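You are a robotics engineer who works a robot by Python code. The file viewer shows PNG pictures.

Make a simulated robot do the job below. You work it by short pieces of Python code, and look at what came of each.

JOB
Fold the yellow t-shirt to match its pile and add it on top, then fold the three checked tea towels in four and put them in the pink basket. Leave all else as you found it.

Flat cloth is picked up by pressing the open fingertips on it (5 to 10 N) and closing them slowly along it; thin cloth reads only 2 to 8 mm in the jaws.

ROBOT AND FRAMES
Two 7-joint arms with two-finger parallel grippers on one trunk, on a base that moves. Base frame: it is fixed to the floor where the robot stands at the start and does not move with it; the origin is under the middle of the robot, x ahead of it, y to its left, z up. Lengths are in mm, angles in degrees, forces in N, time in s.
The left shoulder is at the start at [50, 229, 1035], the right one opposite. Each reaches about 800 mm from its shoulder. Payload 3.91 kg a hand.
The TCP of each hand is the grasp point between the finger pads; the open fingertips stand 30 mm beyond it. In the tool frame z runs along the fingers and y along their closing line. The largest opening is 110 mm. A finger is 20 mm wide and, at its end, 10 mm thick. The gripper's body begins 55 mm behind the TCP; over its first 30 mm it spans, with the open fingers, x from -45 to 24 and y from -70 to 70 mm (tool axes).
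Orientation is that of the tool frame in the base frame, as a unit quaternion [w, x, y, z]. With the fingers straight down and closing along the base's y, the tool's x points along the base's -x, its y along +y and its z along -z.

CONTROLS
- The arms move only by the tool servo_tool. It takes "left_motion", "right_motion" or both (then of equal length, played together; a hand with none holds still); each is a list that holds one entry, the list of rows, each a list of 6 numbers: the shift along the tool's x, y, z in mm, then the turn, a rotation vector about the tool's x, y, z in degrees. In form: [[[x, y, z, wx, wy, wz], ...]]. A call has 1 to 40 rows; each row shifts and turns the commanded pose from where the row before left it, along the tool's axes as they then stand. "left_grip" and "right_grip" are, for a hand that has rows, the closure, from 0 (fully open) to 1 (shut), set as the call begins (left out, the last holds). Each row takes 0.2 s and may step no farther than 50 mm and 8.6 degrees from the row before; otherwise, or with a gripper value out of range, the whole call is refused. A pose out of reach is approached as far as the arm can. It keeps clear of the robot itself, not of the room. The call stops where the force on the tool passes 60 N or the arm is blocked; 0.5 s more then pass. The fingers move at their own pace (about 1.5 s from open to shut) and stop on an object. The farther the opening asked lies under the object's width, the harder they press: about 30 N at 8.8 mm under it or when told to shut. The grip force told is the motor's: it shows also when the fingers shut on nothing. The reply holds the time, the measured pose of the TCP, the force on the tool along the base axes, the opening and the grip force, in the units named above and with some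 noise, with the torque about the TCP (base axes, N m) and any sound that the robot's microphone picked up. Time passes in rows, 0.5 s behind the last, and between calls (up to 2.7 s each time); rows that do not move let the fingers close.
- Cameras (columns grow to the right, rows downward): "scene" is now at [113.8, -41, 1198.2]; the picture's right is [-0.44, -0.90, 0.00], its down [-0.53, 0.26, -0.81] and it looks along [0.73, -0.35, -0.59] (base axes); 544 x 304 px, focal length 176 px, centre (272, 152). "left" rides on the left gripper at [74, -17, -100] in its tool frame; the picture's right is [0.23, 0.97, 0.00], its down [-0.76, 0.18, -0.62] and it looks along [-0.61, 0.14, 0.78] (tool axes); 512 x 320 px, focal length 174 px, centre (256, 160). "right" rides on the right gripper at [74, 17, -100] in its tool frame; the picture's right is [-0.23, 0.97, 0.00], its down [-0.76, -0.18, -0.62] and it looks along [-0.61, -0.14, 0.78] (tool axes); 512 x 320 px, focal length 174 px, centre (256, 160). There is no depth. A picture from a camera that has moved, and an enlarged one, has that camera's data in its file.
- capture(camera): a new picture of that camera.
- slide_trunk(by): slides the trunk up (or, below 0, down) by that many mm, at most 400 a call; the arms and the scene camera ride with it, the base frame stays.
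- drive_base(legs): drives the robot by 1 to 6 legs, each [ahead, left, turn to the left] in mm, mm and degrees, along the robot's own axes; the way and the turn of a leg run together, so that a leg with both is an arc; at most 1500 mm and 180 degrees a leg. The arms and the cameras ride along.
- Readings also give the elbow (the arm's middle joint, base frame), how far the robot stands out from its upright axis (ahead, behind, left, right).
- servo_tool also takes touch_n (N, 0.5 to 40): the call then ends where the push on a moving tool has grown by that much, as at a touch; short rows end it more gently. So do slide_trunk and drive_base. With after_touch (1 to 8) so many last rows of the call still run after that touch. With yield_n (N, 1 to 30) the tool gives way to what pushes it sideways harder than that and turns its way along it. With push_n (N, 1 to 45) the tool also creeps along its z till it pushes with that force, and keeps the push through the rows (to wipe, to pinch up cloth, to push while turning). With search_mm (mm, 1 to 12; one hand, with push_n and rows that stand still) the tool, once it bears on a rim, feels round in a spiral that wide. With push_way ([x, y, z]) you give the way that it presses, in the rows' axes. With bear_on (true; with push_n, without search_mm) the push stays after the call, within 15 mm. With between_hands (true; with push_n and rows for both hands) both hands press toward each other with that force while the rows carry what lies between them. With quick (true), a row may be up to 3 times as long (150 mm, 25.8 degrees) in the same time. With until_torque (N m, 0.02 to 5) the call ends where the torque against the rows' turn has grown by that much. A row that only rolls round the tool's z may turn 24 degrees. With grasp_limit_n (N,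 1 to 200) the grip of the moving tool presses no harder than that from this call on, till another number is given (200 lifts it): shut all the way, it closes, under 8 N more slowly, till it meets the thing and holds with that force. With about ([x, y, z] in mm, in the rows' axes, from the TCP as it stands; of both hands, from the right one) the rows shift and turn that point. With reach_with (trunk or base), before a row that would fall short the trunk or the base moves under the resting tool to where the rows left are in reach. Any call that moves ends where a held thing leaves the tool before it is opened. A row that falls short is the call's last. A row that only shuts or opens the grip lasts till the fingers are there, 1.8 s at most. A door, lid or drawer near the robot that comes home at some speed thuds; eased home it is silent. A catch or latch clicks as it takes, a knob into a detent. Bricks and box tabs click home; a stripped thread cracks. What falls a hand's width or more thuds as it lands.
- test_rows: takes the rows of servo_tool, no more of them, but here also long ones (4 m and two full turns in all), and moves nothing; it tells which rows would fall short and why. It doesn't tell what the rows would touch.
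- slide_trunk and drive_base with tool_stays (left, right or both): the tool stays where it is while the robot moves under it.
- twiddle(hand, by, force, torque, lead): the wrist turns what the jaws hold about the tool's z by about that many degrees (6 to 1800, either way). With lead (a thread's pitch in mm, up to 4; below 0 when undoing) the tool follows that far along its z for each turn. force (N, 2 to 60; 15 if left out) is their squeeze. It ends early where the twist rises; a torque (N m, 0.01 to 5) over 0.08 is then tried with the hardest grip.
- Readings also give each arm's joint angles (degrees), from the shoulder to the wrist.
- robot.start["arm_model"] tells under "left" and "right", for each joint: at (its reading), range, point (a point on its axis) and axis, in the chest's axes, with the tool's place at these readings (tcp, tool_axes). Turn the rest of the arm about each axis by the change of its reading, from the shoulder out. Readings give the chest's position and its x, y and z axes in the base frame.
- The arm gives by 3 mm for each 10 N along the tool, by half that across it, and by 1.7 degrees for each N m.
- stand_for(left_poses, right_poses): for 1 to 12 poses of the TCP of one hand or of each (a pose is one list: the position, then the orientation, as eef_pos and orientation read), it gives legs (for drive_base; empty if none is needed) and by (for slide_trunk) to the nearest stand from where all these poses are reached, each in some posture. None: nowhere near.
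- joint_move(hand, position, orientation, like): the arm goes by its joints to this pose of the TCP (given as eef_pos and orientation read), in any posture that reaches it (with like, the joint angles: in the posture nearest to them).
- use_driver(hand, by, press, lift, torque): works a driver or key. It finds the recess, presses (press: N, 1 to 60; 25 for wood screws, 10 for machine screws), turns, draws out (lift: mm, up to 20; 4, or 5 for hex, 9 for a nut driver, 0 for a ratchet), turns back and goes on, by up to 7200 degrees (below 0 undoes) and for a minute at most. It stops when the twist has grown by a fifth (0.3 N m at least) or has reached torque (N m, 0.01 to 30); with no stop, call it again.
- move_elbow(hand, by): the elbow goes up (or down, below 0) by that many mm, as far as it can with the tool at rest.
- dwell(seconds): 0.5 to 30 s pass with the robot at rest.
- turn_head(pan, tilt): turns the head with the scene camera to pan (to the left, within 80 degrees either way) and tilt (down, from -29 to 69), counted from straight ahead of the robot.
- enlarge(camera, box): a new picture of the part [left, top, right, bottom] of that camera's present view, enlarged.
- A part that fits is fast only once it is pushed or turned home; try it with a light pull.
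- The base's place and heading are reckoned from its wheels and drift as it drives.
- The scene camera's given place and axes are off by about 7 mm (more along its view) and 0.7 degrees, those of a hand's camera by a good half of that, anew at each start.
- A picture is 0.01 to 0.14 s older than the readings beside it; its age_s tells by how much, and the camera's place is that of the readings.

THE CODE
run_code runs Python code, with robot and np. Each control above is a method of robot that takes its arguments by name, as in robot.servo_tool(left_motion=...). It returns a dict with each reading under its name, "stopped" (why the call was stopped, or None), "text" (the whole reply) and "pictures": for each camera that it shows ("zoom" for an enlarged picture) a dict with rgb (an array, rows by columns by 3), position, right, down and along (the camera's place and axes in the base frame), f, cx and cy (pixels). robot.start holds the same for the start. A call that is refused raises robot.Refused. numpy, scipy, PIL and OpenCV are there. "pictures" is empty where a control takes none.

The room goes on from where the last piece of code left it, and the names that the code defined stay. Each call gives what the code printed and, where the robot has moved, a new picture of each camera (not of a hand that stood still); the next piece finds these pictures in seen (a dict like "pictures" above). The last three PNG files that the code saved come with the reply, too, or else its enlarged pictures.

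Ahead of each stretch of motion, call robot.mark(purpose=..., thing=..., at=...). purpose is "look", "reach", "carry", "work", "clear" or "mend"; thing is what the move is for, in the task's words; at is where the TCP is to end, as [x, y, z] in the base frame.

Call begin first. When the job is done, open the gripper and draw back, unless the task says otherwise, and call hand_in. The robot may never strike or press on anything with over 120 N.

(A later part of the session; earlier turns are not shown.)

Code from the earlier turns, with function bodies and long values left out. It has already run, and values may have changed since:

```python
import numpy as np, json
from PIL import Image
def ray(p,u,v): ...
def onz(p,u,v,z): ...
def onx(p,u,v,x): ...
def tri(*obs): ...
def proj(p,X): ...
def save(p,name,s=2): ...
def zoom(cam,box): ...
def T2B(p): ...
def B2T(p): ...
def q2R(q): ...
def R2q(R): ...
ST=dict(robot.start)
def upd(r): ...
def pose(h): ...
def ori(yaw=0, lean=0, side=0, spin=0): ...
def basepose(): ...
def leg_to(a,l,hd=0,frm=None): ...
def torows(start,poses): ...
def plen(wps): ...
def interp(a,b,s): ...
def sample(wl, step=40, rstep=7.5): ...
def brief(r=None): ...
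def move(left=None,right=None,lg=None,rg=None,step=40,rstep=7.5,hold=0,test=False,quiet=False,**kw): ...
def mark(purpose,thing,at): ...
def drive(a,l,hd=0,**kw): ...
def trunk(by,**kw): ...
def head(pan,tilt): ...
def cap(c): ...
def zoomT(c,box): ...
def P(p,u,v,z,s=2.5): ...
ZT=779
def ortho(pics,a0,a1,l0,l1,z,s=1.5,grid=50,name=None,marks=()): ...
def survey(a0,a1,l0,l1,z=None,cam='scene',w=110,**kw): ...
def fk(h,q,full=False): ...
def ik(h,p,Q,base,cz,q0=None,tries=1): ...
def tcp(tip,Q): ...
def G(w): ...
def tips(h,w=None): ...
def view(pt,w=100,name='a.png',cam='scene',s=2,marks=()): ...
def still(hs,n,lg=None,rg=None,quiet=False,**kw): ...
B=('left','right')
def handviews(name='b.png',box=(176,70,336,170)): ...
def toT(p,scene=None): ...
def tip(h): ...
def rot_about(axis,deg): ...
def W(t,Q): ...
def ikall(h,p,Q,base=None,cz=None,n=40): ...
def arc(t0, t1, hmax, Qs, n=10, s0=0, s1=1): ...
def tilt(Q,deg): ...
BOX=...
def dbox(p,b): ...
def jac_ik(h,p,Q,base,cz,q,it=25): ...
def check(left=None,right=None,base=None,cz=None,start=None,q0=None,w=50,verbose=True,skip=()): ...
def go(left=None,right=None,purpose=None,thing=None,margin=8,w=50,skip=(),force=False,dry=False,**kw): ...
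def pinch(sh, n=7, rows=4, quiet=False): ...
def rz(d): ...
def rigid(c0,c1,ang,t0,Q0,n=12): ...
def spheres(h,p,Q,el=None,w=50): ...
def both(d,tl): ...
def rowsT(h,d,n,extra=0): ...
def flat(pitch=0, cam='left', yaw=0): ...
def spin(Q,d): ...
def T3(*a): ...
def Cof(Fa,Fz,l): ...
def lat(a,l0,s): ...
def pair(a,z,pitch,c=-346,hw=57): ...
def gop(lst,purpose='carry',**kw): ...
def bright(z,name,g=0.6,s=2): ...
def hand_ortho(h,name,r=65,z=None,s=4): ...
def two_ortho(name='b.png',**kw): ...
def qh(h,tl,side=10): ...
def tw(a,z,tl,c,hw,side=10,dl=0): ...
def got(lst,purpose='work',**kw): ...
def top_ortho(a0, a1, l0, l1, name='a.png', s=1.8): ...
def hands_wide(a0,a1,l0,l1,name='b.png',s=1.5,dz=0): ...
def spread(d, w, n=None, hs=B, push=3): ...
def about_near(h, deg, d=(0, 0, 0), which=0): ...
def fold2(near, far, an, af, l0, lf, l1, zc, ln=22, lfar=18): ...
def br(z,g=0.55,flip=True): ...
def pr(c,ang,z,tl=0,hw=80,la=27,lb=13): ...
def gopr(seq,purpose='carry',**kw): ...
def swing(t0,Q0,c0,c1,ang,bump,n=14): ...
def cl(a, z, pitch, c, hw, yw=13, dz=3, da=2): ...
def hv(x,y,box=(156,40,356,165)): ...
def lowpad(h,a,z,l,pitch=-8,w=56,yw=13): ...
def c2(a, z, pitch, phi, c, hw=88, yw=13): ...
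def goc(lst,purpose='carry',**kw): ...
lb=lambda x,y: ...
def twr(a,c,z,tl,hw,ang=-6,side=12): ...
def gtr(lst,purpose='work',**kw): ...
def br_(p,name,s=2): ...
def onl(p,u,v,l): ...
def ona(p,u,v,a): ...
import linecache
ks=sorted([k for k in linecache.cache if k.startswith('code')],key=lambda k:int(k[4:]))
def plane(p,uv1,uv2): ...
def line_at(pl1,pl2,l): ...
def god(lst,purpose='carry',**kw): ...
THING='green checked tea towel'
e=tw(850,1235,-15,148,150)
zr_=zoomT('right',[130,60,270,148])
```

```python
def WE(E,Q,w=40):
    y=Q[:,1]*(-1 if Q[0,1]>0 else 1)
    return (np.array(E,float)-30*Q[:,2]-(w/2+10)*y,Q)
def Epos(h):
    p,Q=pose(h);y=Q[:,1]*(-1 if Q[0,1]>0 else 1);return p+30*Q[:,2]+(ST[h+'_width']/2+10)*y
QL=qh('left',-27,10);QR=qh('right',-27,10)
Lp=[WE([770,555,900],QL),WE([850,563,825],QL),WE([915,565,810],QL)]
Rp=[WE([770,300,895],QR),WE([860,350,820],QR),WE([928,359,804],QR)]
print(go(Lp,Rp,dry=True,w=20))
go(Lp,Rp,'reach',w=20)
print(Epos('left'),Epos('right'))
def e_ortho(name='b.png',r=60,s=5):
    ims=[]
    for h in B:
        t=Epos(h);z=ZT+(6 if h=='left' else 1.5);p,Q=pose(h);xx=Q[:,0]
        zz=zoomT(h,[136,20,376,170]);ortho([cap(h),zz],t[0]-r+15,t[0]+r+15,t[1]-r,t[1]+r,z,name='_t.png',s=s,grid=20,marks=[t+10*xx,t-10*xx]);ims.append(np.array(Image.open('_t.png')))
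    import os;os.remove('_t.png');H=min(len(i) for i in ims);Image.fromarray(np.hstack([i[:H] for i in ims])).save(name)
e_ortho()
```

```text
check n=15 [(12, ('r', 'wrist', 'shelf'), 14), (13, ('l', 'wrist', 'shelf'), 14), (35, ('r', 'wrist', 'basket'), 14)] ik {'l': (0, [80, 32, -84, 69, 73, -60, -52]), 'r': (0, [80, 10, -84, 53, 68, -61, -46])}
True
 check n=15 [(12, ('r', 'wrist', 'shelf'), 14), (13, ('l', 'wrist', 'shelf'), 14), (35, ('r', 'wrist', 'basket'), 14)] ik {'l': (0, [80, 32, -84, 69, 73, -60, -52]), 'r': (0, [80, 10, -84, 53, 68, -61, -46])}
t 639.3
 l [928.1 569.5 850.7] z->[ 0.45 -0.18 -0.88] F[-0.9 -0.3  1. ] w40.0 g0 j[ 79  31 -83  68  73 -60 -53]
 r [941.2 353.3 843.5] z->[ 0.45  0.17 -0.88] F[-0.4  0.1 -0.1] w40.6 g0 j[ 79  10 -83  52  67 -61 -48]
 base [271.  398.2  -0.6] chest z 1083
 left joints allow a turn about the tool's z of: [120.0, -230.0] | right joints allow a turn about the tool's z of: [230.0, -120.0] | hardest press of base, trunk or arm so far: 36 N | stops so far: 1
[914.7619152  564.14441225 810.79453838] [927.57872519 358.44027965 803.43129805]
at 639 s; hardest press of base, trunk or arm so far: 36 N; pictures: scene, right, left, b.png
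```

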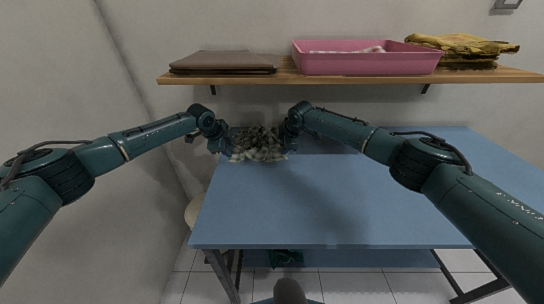

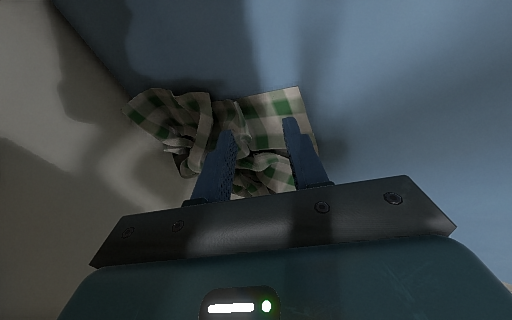

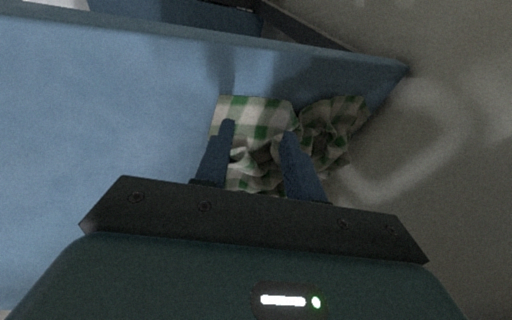

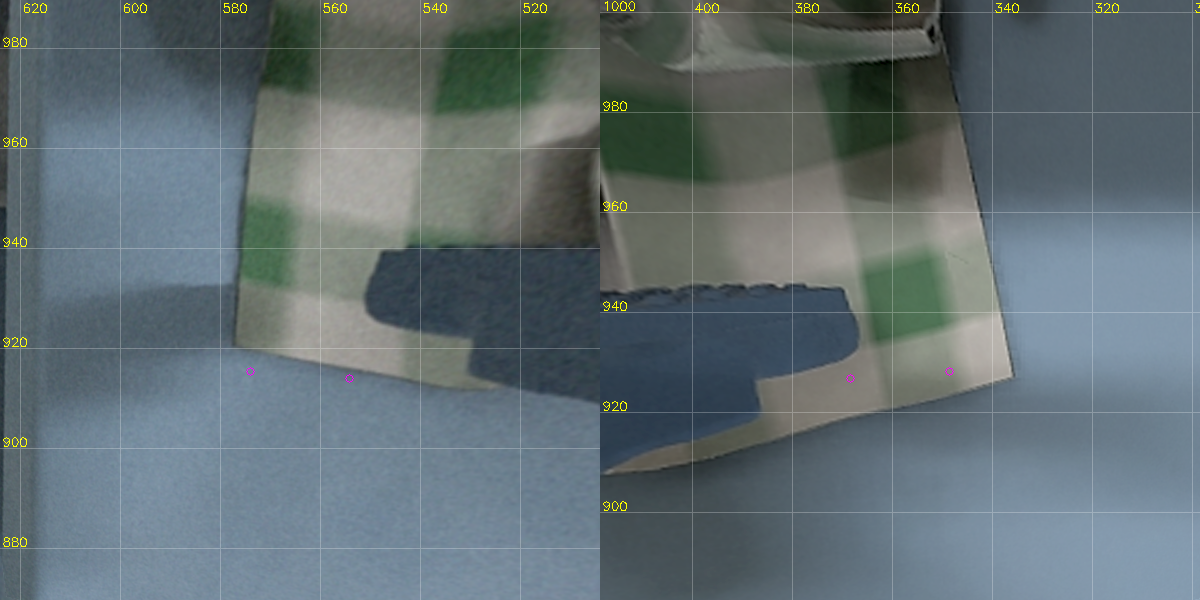

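```python
go([WE([921,559,790],QL)],[WE([926,355,784],QR)],'reach',w=20,step=10,quiet=True)
mark('work',THING,[800,560,815])
still(B,6,push_n=4)
eL,eR=Epos('left'),Epos('right');print(eL,eR)
r=go([WE(eL+[-50,0,0],QL)],[WE(eR+[-52,-8,0],QR)],'work',w=20,step=14,push_n=4)
print(Epos('left'),Epos('right'))
e_ortho()
zs=view([950,465,790],w=100,name='a.png')
```

```text
check n=1 [(28, ('l', 'wrist', 'shelf'), 0), (32, ('r', 'wrist', 'shelf'), 0)] ik {'l': (0, [77, 30, -84, 66, 71, -58, -53]), 'r': (0, [77, 10, -84, 53, 66, -59, -47])}
t 641.7
 l [935.9 563.9 826.9] z->[ 0.45 -0.17 -0.88] F[-0.6  0.   0.9] w40.0 g0 j[ 77  28 -84  63  71 -57 -54]
 r [943.4 350.9 819.5] z->[ 0.45  0.17 -0.88] F[-1.1 -0.7  3.7] w40.4 g0 j[ 77   9 -83  49  66 -59 -49]
 base [270.9 398.2  -0.6] chest z 1083
 left joints allow a turn about the tool's z of: [120.0, -280.0] | right joints allow a turn about the tool's z of: [230.0, -120.0] | hardest press of base, trunk or arm so far: 36 N | stops so far: 1
[922.84203066 558.85012097 786.85723329] [929.82276484 355.98146299 779.47652983]
 check n=3 [] ik {'l': (0, [76, 37, -85, 82, 66, -59, -43]), 'r': (0, [76, 19, -85, 72, 61, -62, -35])}
t 643.0
 l [892.2 561.8 825.7] z->[ 0.46 -0.17 -0.87] F[ 2.7  0.8 11.3] w38.7 g0 j[ 76  35 -84  78  66 -59 -45]
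 r [898.1 345.7 818.8] z->[ 0.46  0.19 -0.87] F[ 4.7  0.5 15.6] w38.6 g0 j[ 75  18 -84  69  60 -60 -37]
 base [271.  398.2  -0.6] chest z 1083
 left joints allow a turn about the tool's z of: [130.0, -270.0] | right joints allow a turn about the tool's z of: [250.0, -140.0] | hardest press of base, trunk or arm so far: 36 N | stops so far: 1
[879.80862401 556.55264021 785.93764917] [886.2234287  351.42875177 778.99744181]
at 643 s; hardest press of base, trunk or arm so far: 36 N; pictures: scene, right, left, b.png, a.png
```

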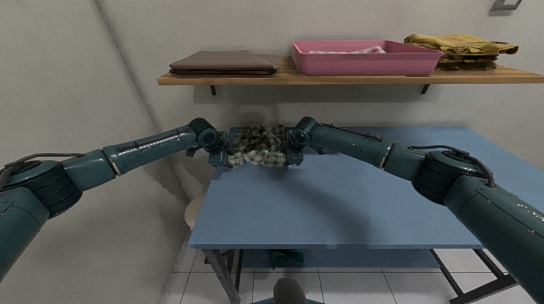

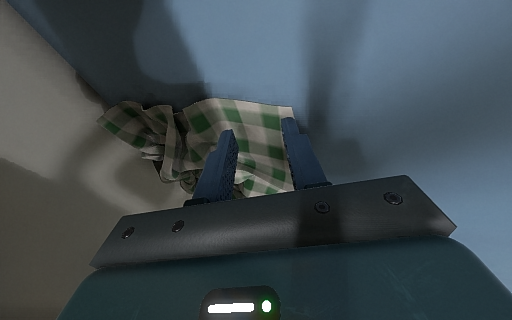

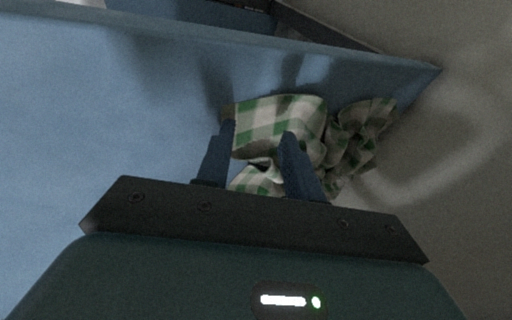

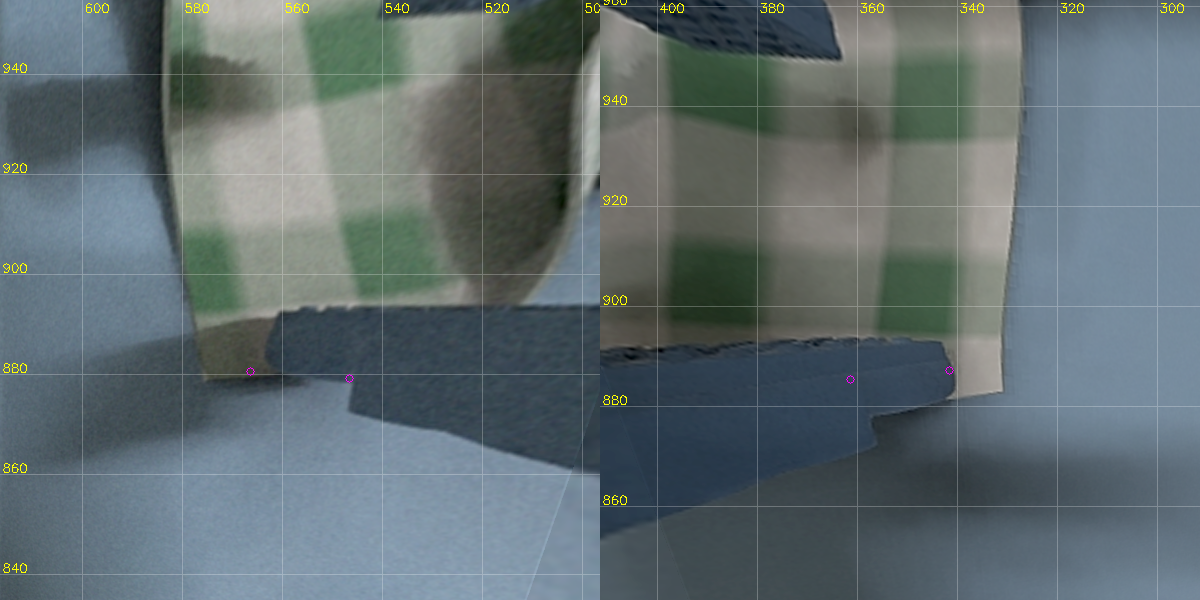

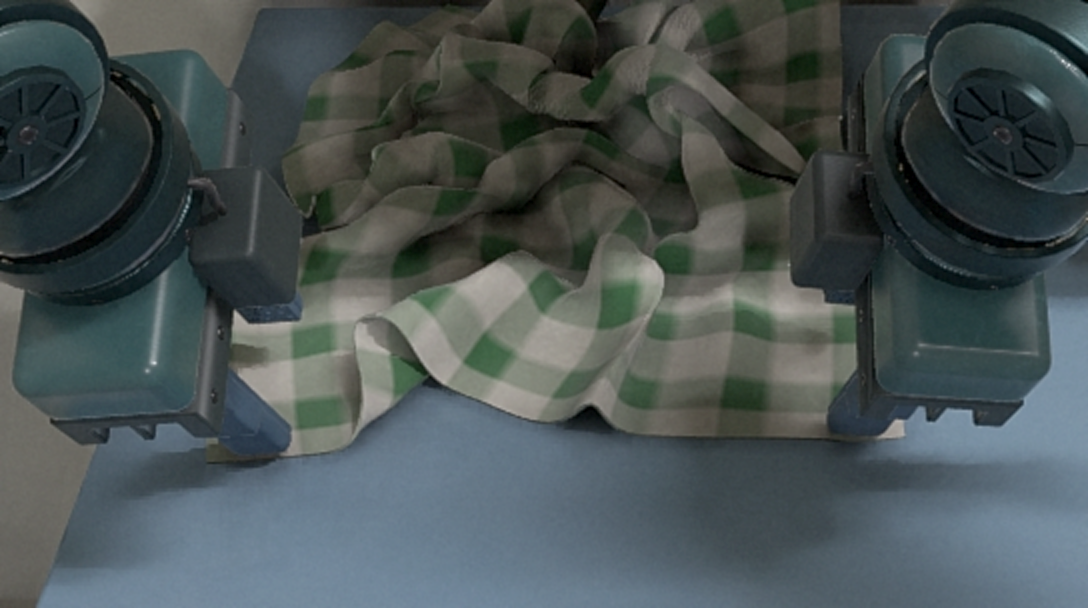

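```python
eL,eR=Epos('left'),Epos('right')
Lp=[WE([830,556,eL[2]+2],qh('left',-20,10)),WE([780,556,eL[2]+2],qh('left',-9,10)),WE([745,556,eL[2]+3],qh('left',-3,10))]
Rp=[WE([834,332,eR[2]+3],qh('right',-20,10)),WE([782,306,eR[2]+3],qh('right',-9,10)),WE([745,290,eR[2]+4],qh('right',-3,10))]
r=go(Lp,Rp,'work',w=20,step=14,rstep=3,push_n=4)
print(Epos('left'),Epos('right'))
two_ortho()
zs=view([850,430,790],w=130,name='a.png')
handviews('c.png',(156,40,356,165))
```

```text
check n=6 [] ik {'l': (0, [76, 42, -84, 93, 83, -78, -39]), 'r': (0, [74, 33, -82, 90, 80, -79, -35])}
t 645.9
 l [772.6 561.4 816.7] z->[ 0.04 -0.18 -0.98] F[ 0.6 -0.4  3.7] w39.9 g0 j[ 75  41 -82  92  83 -78 -41]
 r [773.5 285.4 809.3] z->[ 0.04  0.16 -0.99] F[1.3 1.1 5.8] w40.2 g0 j[ 72  32 -80  88  79 -80 -35]
 base [270.9 398.2  -0.6] chest z 1082
 left joints allow a turn about the tool's z of: [130.0, -210.0] | right joints allow a turn about the tool's z of: [210.0, -130.0] | hardest press of base, trunk or arm so far: 36 N | stops so far: 1
[743.94422697 556.35447442 785.83423508] [744.65455537 290.62039358 778.50894639]
at 646 s; hardest press of base, trunk or arm so far: 36 N; pictures: scene, right, left, b.png, a.png, c.png
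```

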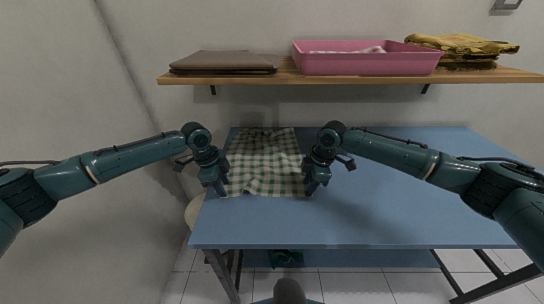

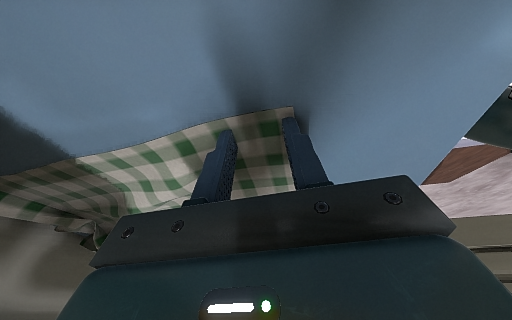

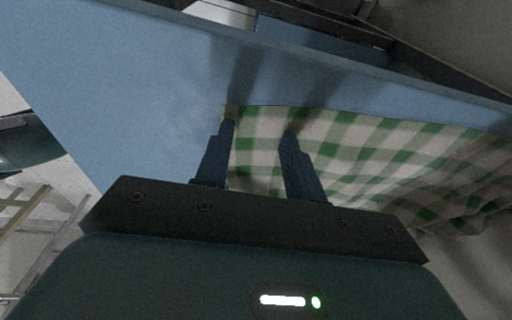

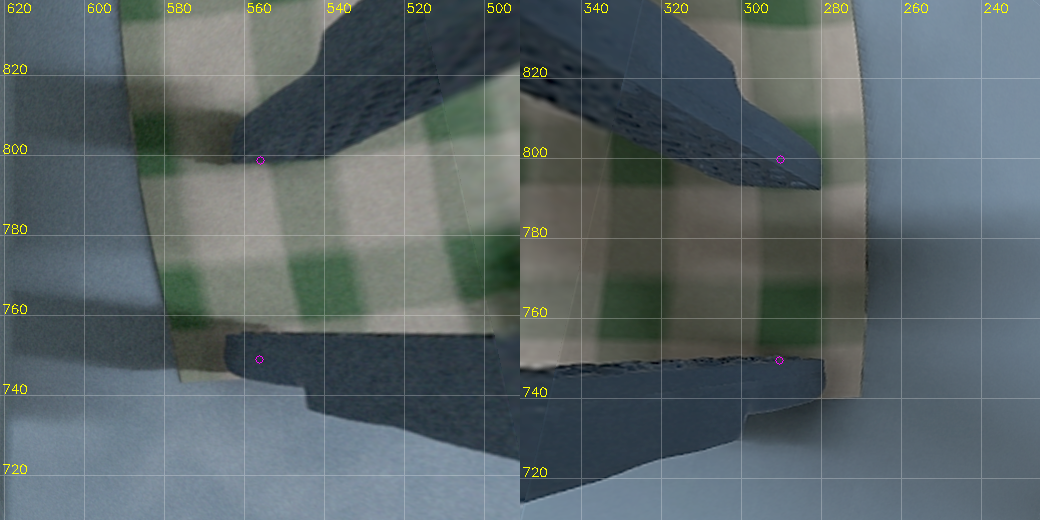

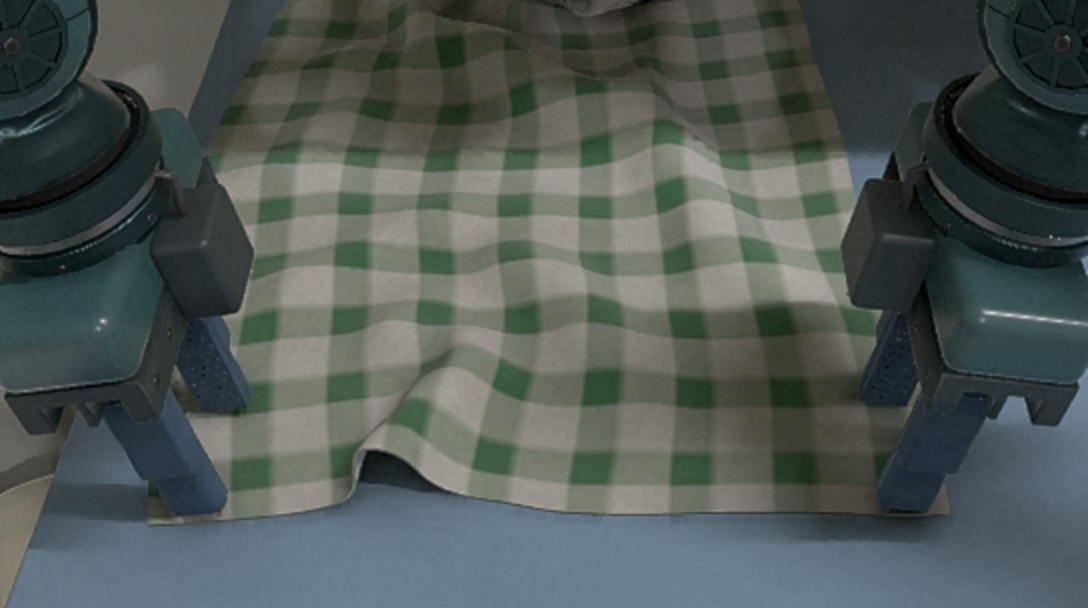

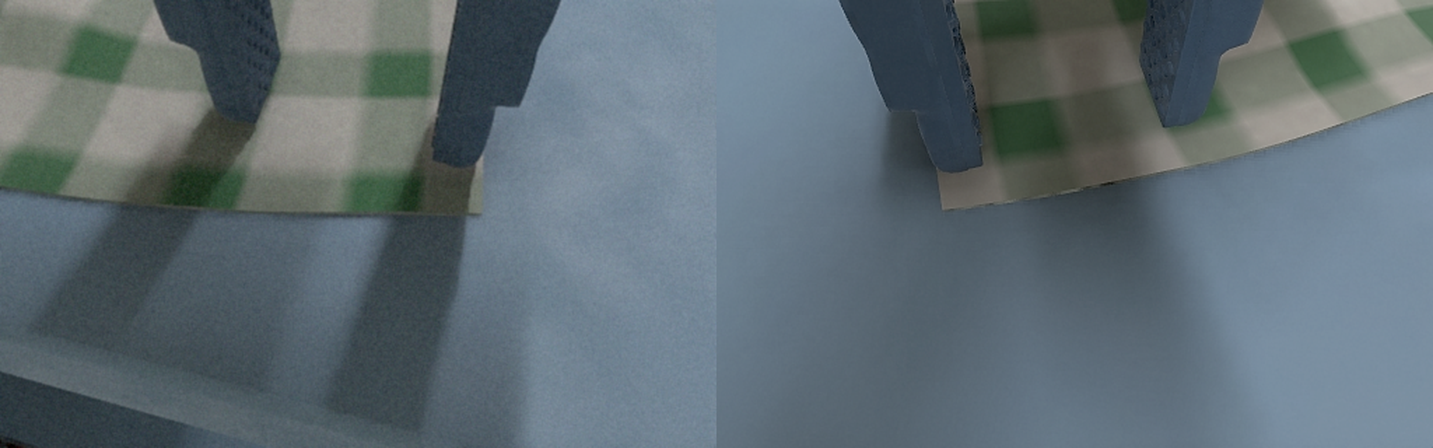

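```python
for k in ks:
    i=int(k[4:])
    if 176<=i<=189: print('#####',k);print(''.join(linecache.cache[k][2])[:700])
mark('work',THING,[792,561,815])
go([about_near('left',2.6)],[about_near('right',2.6)],None,w=20,step=5,rstep=2,quiet=True)
r=pinch({'left':[18,0,0],'right':[18,0,0]},n=7)
print(tip('left'),tip('right'))
handviews('c.png',(156,40,356,165))
```

```text
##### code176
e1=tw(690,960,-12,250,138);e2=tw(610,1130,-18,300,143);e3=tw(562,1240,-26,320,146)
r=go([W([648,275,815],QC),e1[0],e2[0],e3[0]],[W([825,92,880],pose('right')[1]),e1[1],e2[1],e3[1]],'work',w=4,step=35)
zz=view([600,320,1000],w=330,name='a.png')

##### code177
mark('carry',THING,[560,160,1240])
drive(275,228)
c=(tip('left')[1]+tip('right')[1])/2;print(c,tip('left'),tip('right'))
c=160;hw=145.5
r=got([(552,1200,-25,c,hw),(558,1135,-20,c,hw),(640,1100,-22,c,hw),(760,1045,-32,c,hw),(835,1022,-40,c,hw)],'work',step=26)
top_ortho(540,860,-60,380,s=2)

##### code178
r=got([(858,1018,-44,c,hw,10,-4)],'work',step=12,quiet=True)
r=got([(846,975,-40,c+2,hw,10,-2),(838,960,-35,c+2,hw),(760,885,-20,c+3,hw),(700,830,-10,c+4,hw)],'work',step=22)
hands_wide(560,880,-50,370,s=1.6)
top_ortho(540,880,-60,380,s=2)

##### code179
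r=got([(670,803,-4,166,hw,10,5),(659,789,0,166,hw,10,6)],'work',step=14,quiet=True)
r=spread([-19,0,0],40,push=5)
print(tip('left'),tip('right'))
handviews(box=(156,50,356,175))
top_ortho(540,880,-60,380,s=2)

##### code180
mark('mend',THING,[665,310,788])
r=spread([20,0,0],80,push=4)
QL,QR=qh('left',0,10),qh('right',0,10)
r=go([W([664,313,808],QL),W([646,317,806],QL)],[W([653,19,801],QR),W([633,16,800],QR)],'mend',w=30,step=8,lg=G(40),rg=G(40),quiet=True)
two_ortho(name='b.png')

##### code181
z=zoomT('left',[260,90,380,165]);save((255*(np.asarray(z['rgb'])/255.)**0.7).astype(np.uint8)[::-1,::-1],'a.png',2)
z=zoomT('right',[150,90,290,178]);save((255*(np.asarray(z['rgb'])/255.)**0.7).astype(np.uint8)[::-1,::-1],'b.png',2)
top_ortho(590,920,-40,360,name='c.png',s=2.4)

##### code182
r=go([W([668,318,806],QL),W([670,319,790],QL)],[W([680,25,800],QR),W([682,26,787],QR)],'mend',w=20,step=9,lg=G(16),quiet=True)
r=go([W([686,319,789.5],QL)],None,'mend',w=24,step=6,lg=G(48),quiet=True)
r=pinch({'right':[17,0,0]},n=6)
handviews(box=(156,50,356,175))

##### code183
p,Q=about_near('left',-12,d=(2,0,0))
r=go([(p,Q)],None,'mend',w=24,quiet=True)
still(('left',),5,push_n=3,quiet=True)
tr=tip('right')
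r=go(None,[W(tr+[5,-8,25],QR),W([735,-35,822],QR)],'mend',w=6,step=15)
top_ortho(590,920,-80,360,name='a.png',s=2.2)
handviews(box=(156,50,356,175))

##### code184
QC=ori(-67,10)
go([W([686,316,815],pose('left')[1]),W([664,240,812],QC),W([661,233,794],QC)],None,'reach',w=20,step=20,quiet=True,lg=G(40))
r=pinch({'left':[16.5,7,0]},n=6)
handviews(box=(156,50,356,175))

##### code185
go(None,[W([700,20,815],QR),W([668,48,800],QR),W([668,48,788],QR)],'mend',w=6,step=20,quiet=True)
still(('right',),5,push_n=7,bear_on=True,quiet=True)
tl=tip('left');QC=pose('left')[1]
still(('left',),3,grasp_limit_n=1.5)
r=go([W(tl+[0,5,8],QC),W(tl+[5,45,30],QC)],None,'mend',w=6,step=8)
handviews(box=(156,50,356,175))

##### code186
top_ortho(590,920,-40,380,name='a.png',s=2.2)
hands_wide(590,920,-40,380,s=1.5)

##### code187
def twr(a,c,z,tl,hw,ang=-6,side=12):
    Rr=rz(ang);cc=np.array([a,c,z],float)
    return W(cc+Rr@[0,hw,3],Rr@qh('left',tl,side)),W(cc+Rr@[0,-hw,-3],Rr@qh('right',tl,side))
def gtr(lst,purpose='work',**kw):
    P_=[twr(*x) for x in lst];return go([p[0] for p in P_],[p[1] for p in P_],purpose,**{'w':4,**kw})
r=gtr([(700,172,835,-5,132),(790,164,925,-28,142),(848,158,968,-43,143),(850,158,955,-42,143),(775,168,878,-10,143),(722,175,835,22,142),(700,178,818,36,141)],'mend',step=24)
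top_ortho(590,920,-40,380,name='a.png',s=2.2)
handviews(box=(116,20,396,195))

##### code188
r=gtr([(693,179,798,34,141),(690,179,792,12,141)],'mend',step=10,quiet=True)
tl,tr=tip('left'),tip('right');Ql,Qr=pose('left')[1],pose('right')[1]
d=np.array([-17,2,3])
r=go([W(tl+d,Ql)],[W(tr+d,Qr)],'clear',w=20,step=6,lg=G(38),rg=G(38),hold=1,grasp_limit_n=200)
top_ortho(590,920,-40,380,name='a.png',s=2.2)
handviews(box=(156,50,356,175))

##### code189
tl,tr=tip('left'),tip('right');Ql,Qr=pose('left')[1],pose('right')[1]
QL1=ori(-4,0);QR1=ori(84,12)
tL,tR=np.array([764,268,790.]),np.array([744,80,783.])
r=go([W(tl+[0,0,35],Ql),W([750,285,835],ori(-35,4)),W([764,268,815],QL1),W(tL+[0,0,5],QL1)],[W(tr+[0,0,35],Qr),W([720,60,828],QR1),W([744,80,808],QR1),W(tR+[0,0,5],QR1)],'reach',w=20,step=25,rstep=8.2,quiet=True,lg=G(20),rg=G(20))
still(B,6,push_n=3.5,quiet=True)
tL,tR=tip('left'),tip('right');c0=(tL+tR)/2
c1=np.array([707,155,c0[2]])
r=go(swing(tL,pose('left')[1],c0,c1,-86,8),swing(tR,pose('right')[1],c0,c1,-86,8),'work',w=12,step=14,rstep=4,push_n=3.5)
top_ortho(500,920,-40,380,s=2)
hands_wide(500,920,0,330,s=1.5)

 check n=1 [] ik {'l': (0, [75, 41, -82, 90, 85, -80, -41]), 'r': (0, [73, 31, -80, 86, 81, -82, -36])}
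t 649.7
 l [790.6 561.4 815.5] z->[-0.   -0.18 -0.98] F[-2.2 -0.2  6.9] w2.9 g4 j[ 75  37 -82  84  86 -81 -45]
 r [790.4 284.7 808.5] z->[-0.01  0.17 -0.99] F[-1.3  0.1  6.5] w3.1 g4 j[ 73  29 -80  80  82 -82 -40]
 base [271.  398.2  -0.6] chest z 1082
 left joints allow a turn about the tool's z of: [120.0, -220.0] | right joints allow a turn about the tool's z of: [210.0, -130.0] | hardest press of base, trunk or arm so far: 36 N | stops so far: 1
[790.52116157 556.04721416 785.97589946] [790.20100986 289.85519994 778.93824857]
at 650 s; hardest press of base, trunk or arm so far: 36 N; pictures: scene, right, left, c.png
```

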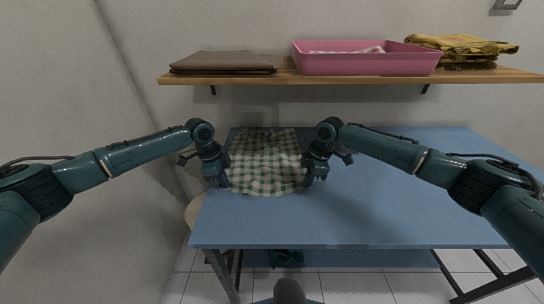

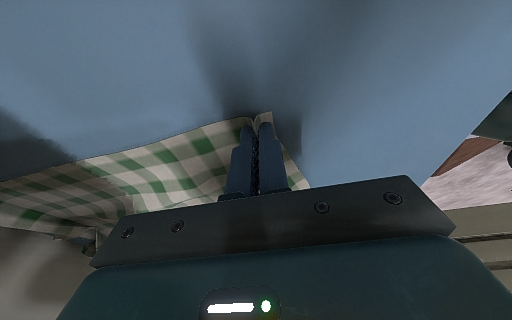

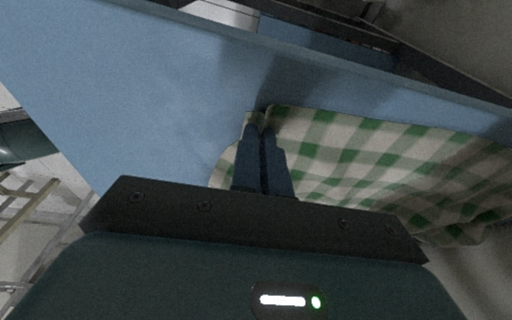

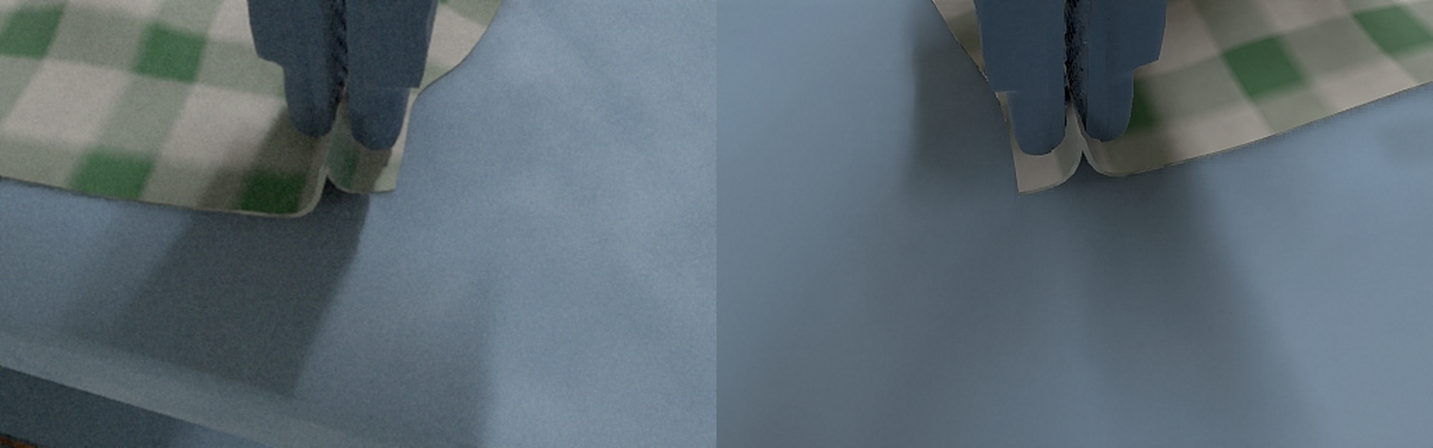

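```python
tl,tr=tip('left'),tip('right');Ql,Qr=pose('left')[1],pose('right')[1]
r=go([W(tl+[-3,0,10],Ql),W(tl+[-12,0,30],Ql)],[W(tr+[-3,0,10],Qr),W(tr+[-12,0,30],Qr)],'work',w=4,step=10,lg=1,rg=1)
assert min(ST['left_width'],ST['right_width'])>1.5 and min(ST['left_grip_force'],ST['right_grip_force'])>15
r=got([(690,960,-12,385,138),(610,1130,-18,350,142),(562,1240,-26,330,144)],'work',step=35)
zz=view([600,330,1000],w=330,name='a.png')
```

```text
check n=2 [] ik {'l': (0, [77, 40, -80, 90, 87, -84, -41]), 'r': (0, [75, 31, -78, 87, 83, -85, -36])}
t 651.1
 l [780.1 562.1 842.5] z->[-0.   -0.18 -0.98] F[-0.2 -0.2  0.9] w2.9 g4 j[ 77  39 -80  88  87 -84 -42]
 r [778.7 284.6 834.7] z->[-0.01  0.17 -0.99] F[-0.3  0.1 -0.3] w3.0 g4 j[ 75  31 -78  85  83 -85 -37]
 base [271.  398.2  -0.6] chest z 1082
 left joints allow a turn about the tool's z of: [130.0, -210.0] | right joints allow a turn about the tool's z of: [210.0, -130.0] | hardest press of base, trunk or arm so far: 36 N | stops so far: 1
Traceback (most recent call last):
  File "code225", line 3, in <module>
    assert min(ST['left_width'],ST['right_width'])>1.5 and min(ST['left_grip_force'],ST['right_grip_force'])>15
           ^^^^^^^^^^^^^^^^^^^^^^^^^^^^^^^^^^^^^^^^^^^^^^^^^^^^^^^^^^^^^^^^^^^^^^^^^^^^^^^^^^^^^^^^^^^^^^^^^^^^
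AssertionError
at 651 s; hardest press of base, trunk or arm so far: 36 N; pictures: scene, right, left
```

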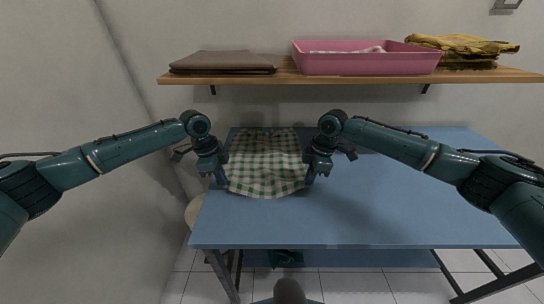

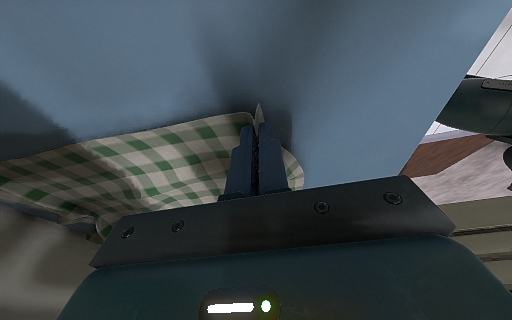

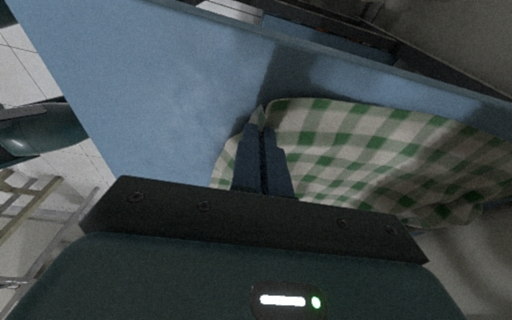

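```python
r=got([(690,960,-12,385,138),(610,1130,-18,350,142),(562,1240,-26,330,144)],'work',step=35)
zz=view([600,330,1000],w=330,name='a.png')
```

```text
check n=20 [] ik {'l': (0, [130, 28, -55, 106, 117, -115, 1]), 'r': (0, [134, 54, -61, 111, 124, -115, -19])}
t 654.6
 l [ 551.4  477.2 1270.1] z->[ 0.43 -0.17 -0.89] F[-0.4  0.1  0.8] w2.9 g4 j[ 143   32  -72  104  124 -103   -7]
 r [ 549.8  181.6 1262.7] z->[ 0.43  0.17 -0.89] F[-0.4  0.2 -0.3] w3.0 g4 j[ 142   56  -73  110  126 -110  -23]
 base [271.  398.2  -0.6] chest z 1082
 left joints allow a turn about the tool's z of: [170.0, -60.0] | right joints allow a turn about the tool's z of: [200.0, -150.0] | hardest press of base, trunk or arm so far: 36 N | stops so far: 1
at 655 s; hardest press of base, trunk or arm so far: 36 N; pictures: scene, right, left, a.png
```

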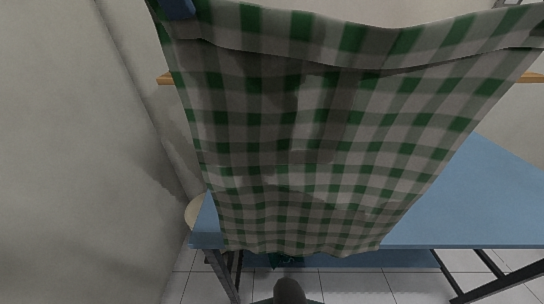

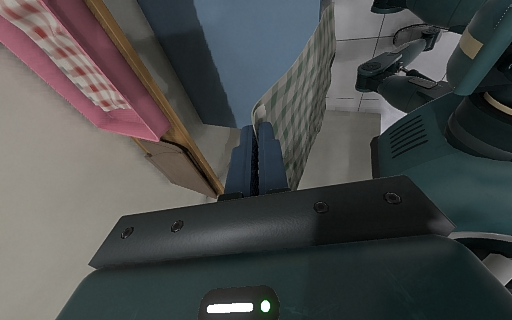

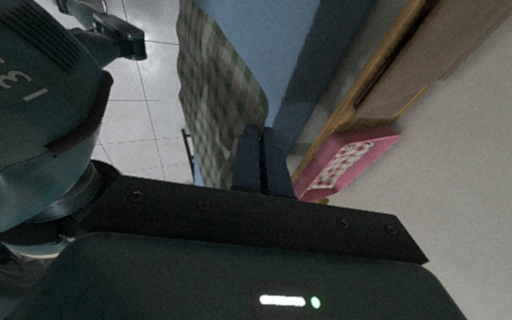

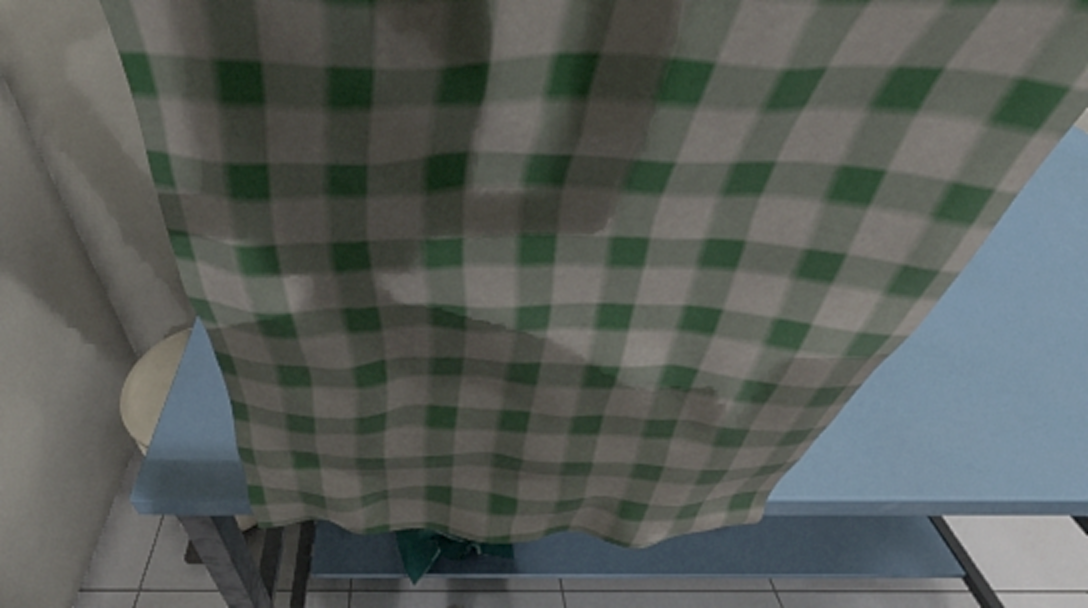

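```python
c=330;hw=145
r=got([(552,1200,-25,c,hw),(558,1135,-20,c,hw),(640,1100,-22,c,hw),(760,1045,-32,c,hw),(835,1022,-40,c,hw)],'work',step=26)
top_ortho(540,860,110,550,s=2)
```

```text
check n=17 [] ik {'l': (0, [111, 35, -96, 105, 73, -69, -18]), 'r': (0, [108, 55, -93, 108, 77, -66, -37])}
t 661.1
 l [ 817.3  480.3 1048.2] z->[ 0.63 -0.17 -0.75] F[-0.9 -0.3  1. ] w2.9 g4 j[110  34 -95 103  73 -69 -19]
 r [ 817.4  180.5 1043.1] z->[ 0.63  0.17 -0.75] F[-0.5  0.2 -0.3] w3.0 g4 j[108  55 -93 107  77 -65 -38]
 base [271.  398.2  -0.6] chest z 1082
 left joints allow a turn about the tool's z of: [150.0, -230.0] | right joints allow a turn about the tool's z of: [210.0, -130.0] | hardest press of base, trunk or arm so far: 36 N | stops so far: 1
at 661 s; hardest press of base, trunk or arm so far: 36 N; pictures: scene, right, left, a.png
```

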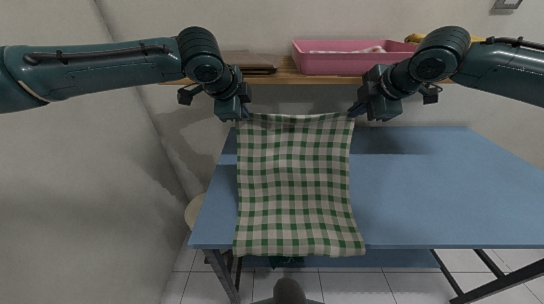

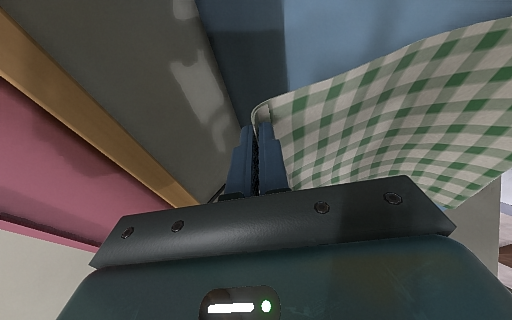

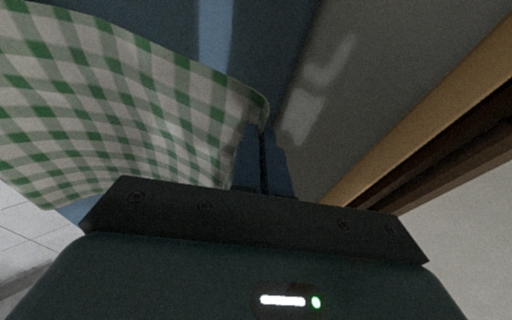

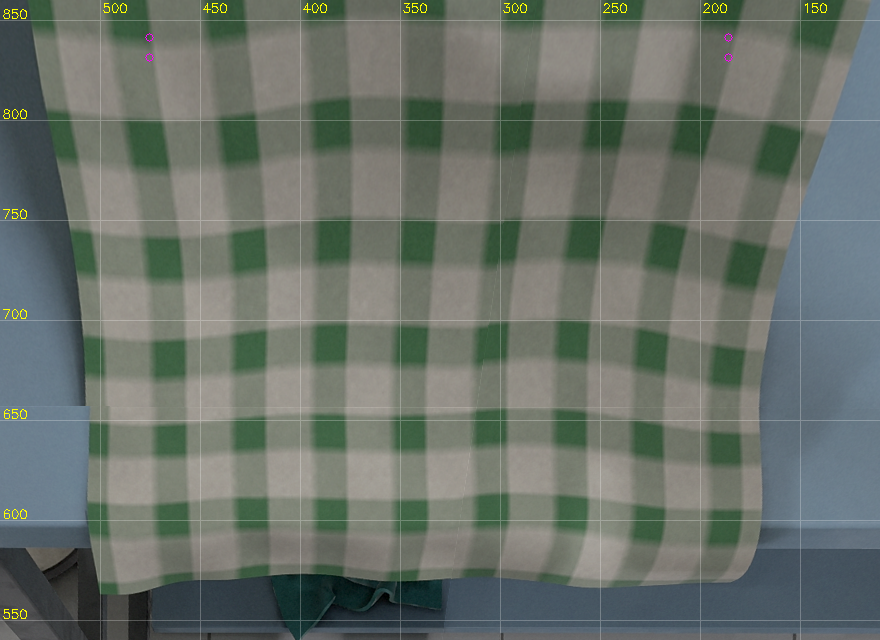

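```python
r=got([(860,1030,-44,c,hw)],'work',step=12)
top_ortho(540,860,110,550,s=2)
```

```text
check n=1 [(33, ('r', 'body', 'basket'), 0)] ik {'l': (0, [110, 34, -96, 102, 69, -67, -19]), 'r': (0, [107, 54, -93, 105, 74, -62, -38])}
t 664.2
 l [ 839.   481.  1053.9] z->[ 0.68 -0.17 -0.71] F[-0.6 -0.2  0.9] w2.9 g4 j[110  34 -97 101  70 -66 -20]
 r [ 839.   179.2 1048.6] z->[ 0.69  0.18 -0.71] F[-0.4  0.4 -0.4] w3.0 g4 j[106  54 -93 104  74 -62 -38]
 base [271.  398.2  -0.6] chest z 1083
 left joints allow a turn about the tool's z of: [160.0, -250.0] | right joints allow a turn about the tool's z of: [210.0, -130.0] | hardest press of base, trunk or arm so far: 36 N | stops so far: 1
at 664 s; hardest press of base, trunk or arm so far: 36 N; pictures: scene, right, left, a.png
```

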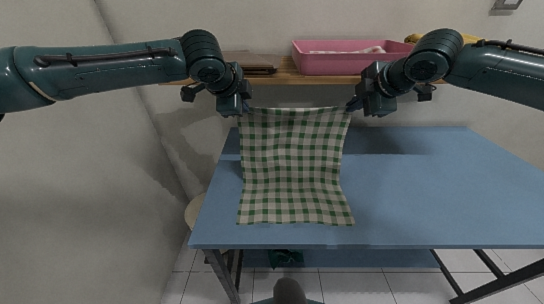

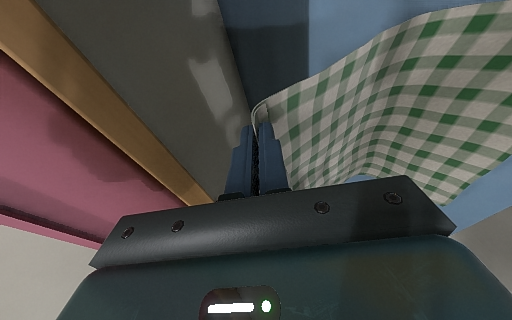

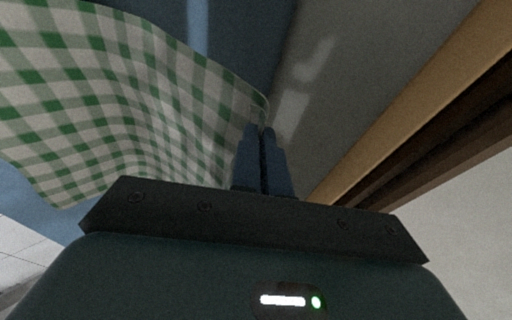

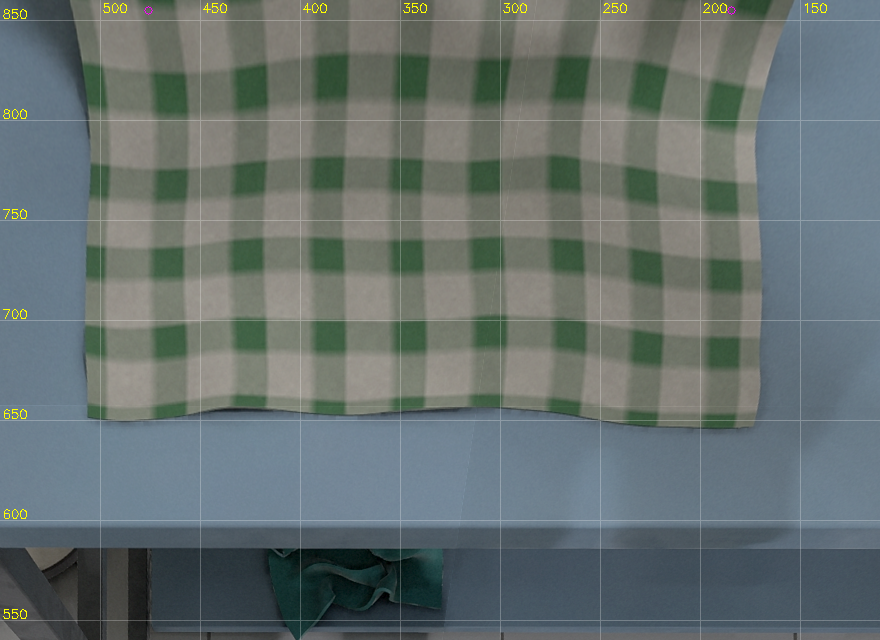

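```python
c=332
path=[(852,975,-42,c,145,10,2),(846,960,-38,c,145,10,3),(780,880,-10,c,144,10,4),(729,836,22,c,143,10,5),(707,818,35,c,143,10,5)]
ok=got(path,dry=True)
if ok:
    r=got(path,'work',step=24)
    top_ortho(590,920,110,550,name='a.png',s=2.2)
    handviews(box=(116,20,396,195))
```

```text
check n=14 [(17, ('l', 'wrist', 'shelf'), 11), (29, ('r', 'wrist', 'shelf'), 11)] ik {'l': (0, [85, 21, -99, 67, 122, -96, -42]), 'r': (0, [87, 36, -102, 72, 120, -99, -53])}
 check n=14 [(17, ('l', 'wrist', 'shelf'), 11), (29, ('r', 'wrist', 'shelf'), 11)] ik {'l': (0, [85, 21, -99, 67, 122, -96, -42]), 'r': (0, [87, 36, -102, 72, 120, -99, -53])}
t 667.9
 l [729.3 479.8 845. ] z->[-0.56 -0.17 -0.81] F[ 0.7 -1.   0.8] w2.7 g4 j[ 84  19 -97  64 120 -97 -42]
 r [718.2 184.3 839. ] z->[-0.56  0.18 -0.81] F[-0.3  0.1 -0.2] w2.9 g4 j[  85   37 -100   72  119 -100  -52]
 base [270.9 398.2  -0.6] chest z 1085
 left joints allow a turn about the tool's z of: [130.0, -230.0] | right joints allow a turn about the tool's z of: [240.0, -120.0] | hardest press of base, trunk or arm so far: 36 N | stops so far: 1
at 668 s; hardest press of base, trunk or arm so far: 36 N; pictures: scene, right, left, a.png, b.png
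```

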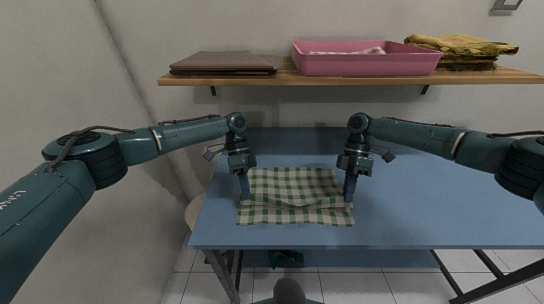

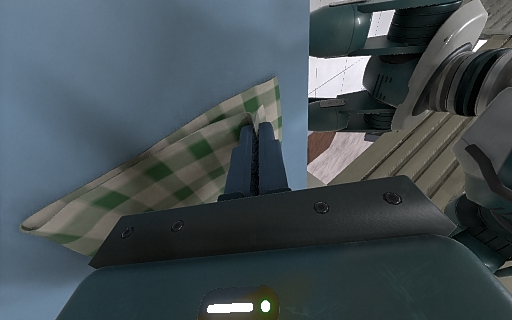

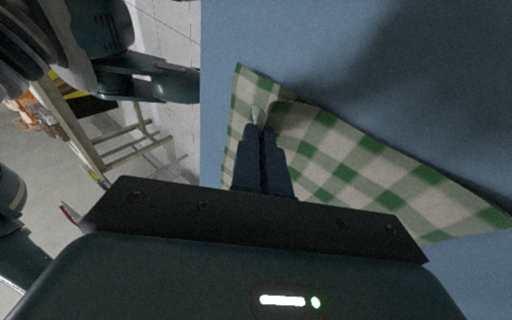

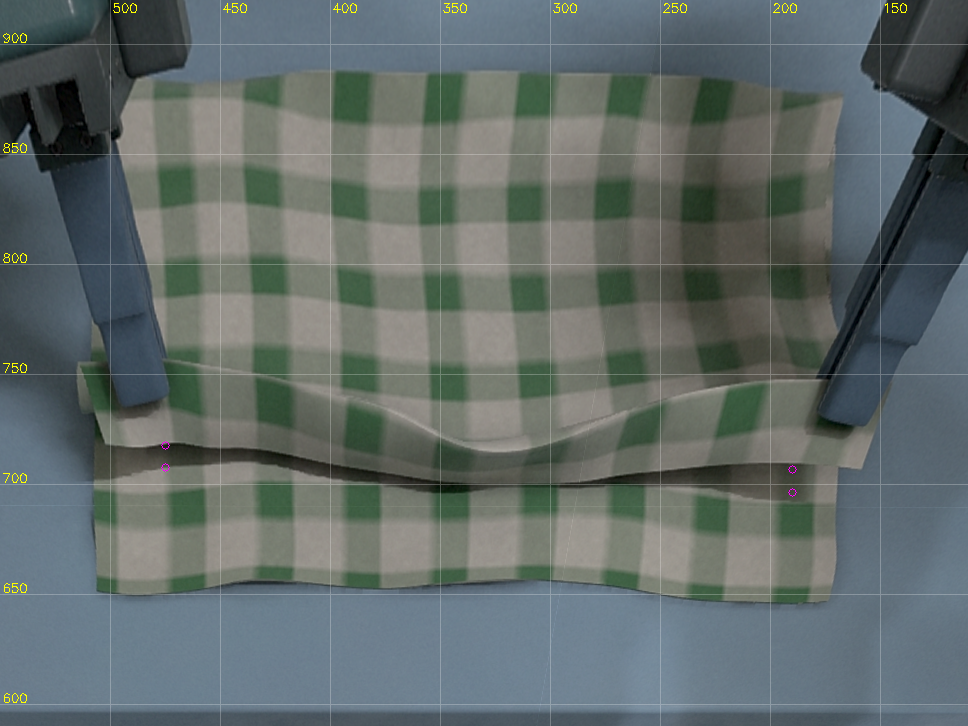

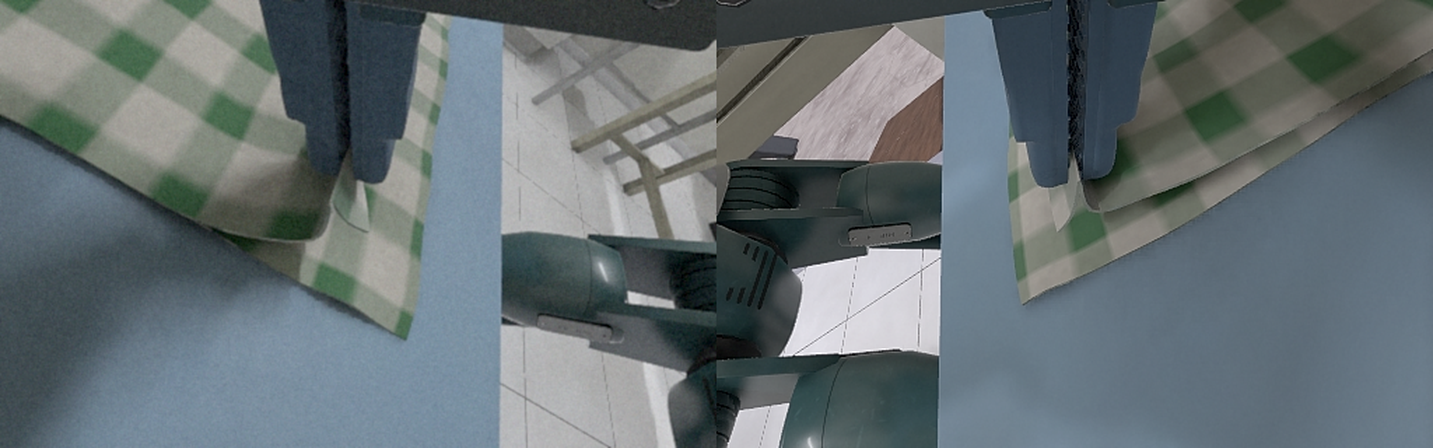

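```python
zr_=zoomT('right',[0,60,320,260]);br_(zr_,'b.png')
zl_=zoomT('left',[192,50,512,250]);br_(zl_,'c.png')
zs=view([760,335,795],w=140,name='a.png')
```

```text
at 668 s; hardest press of base, trunk or arm so far: 36 N; pictures: b.png, c.png, a.png
```

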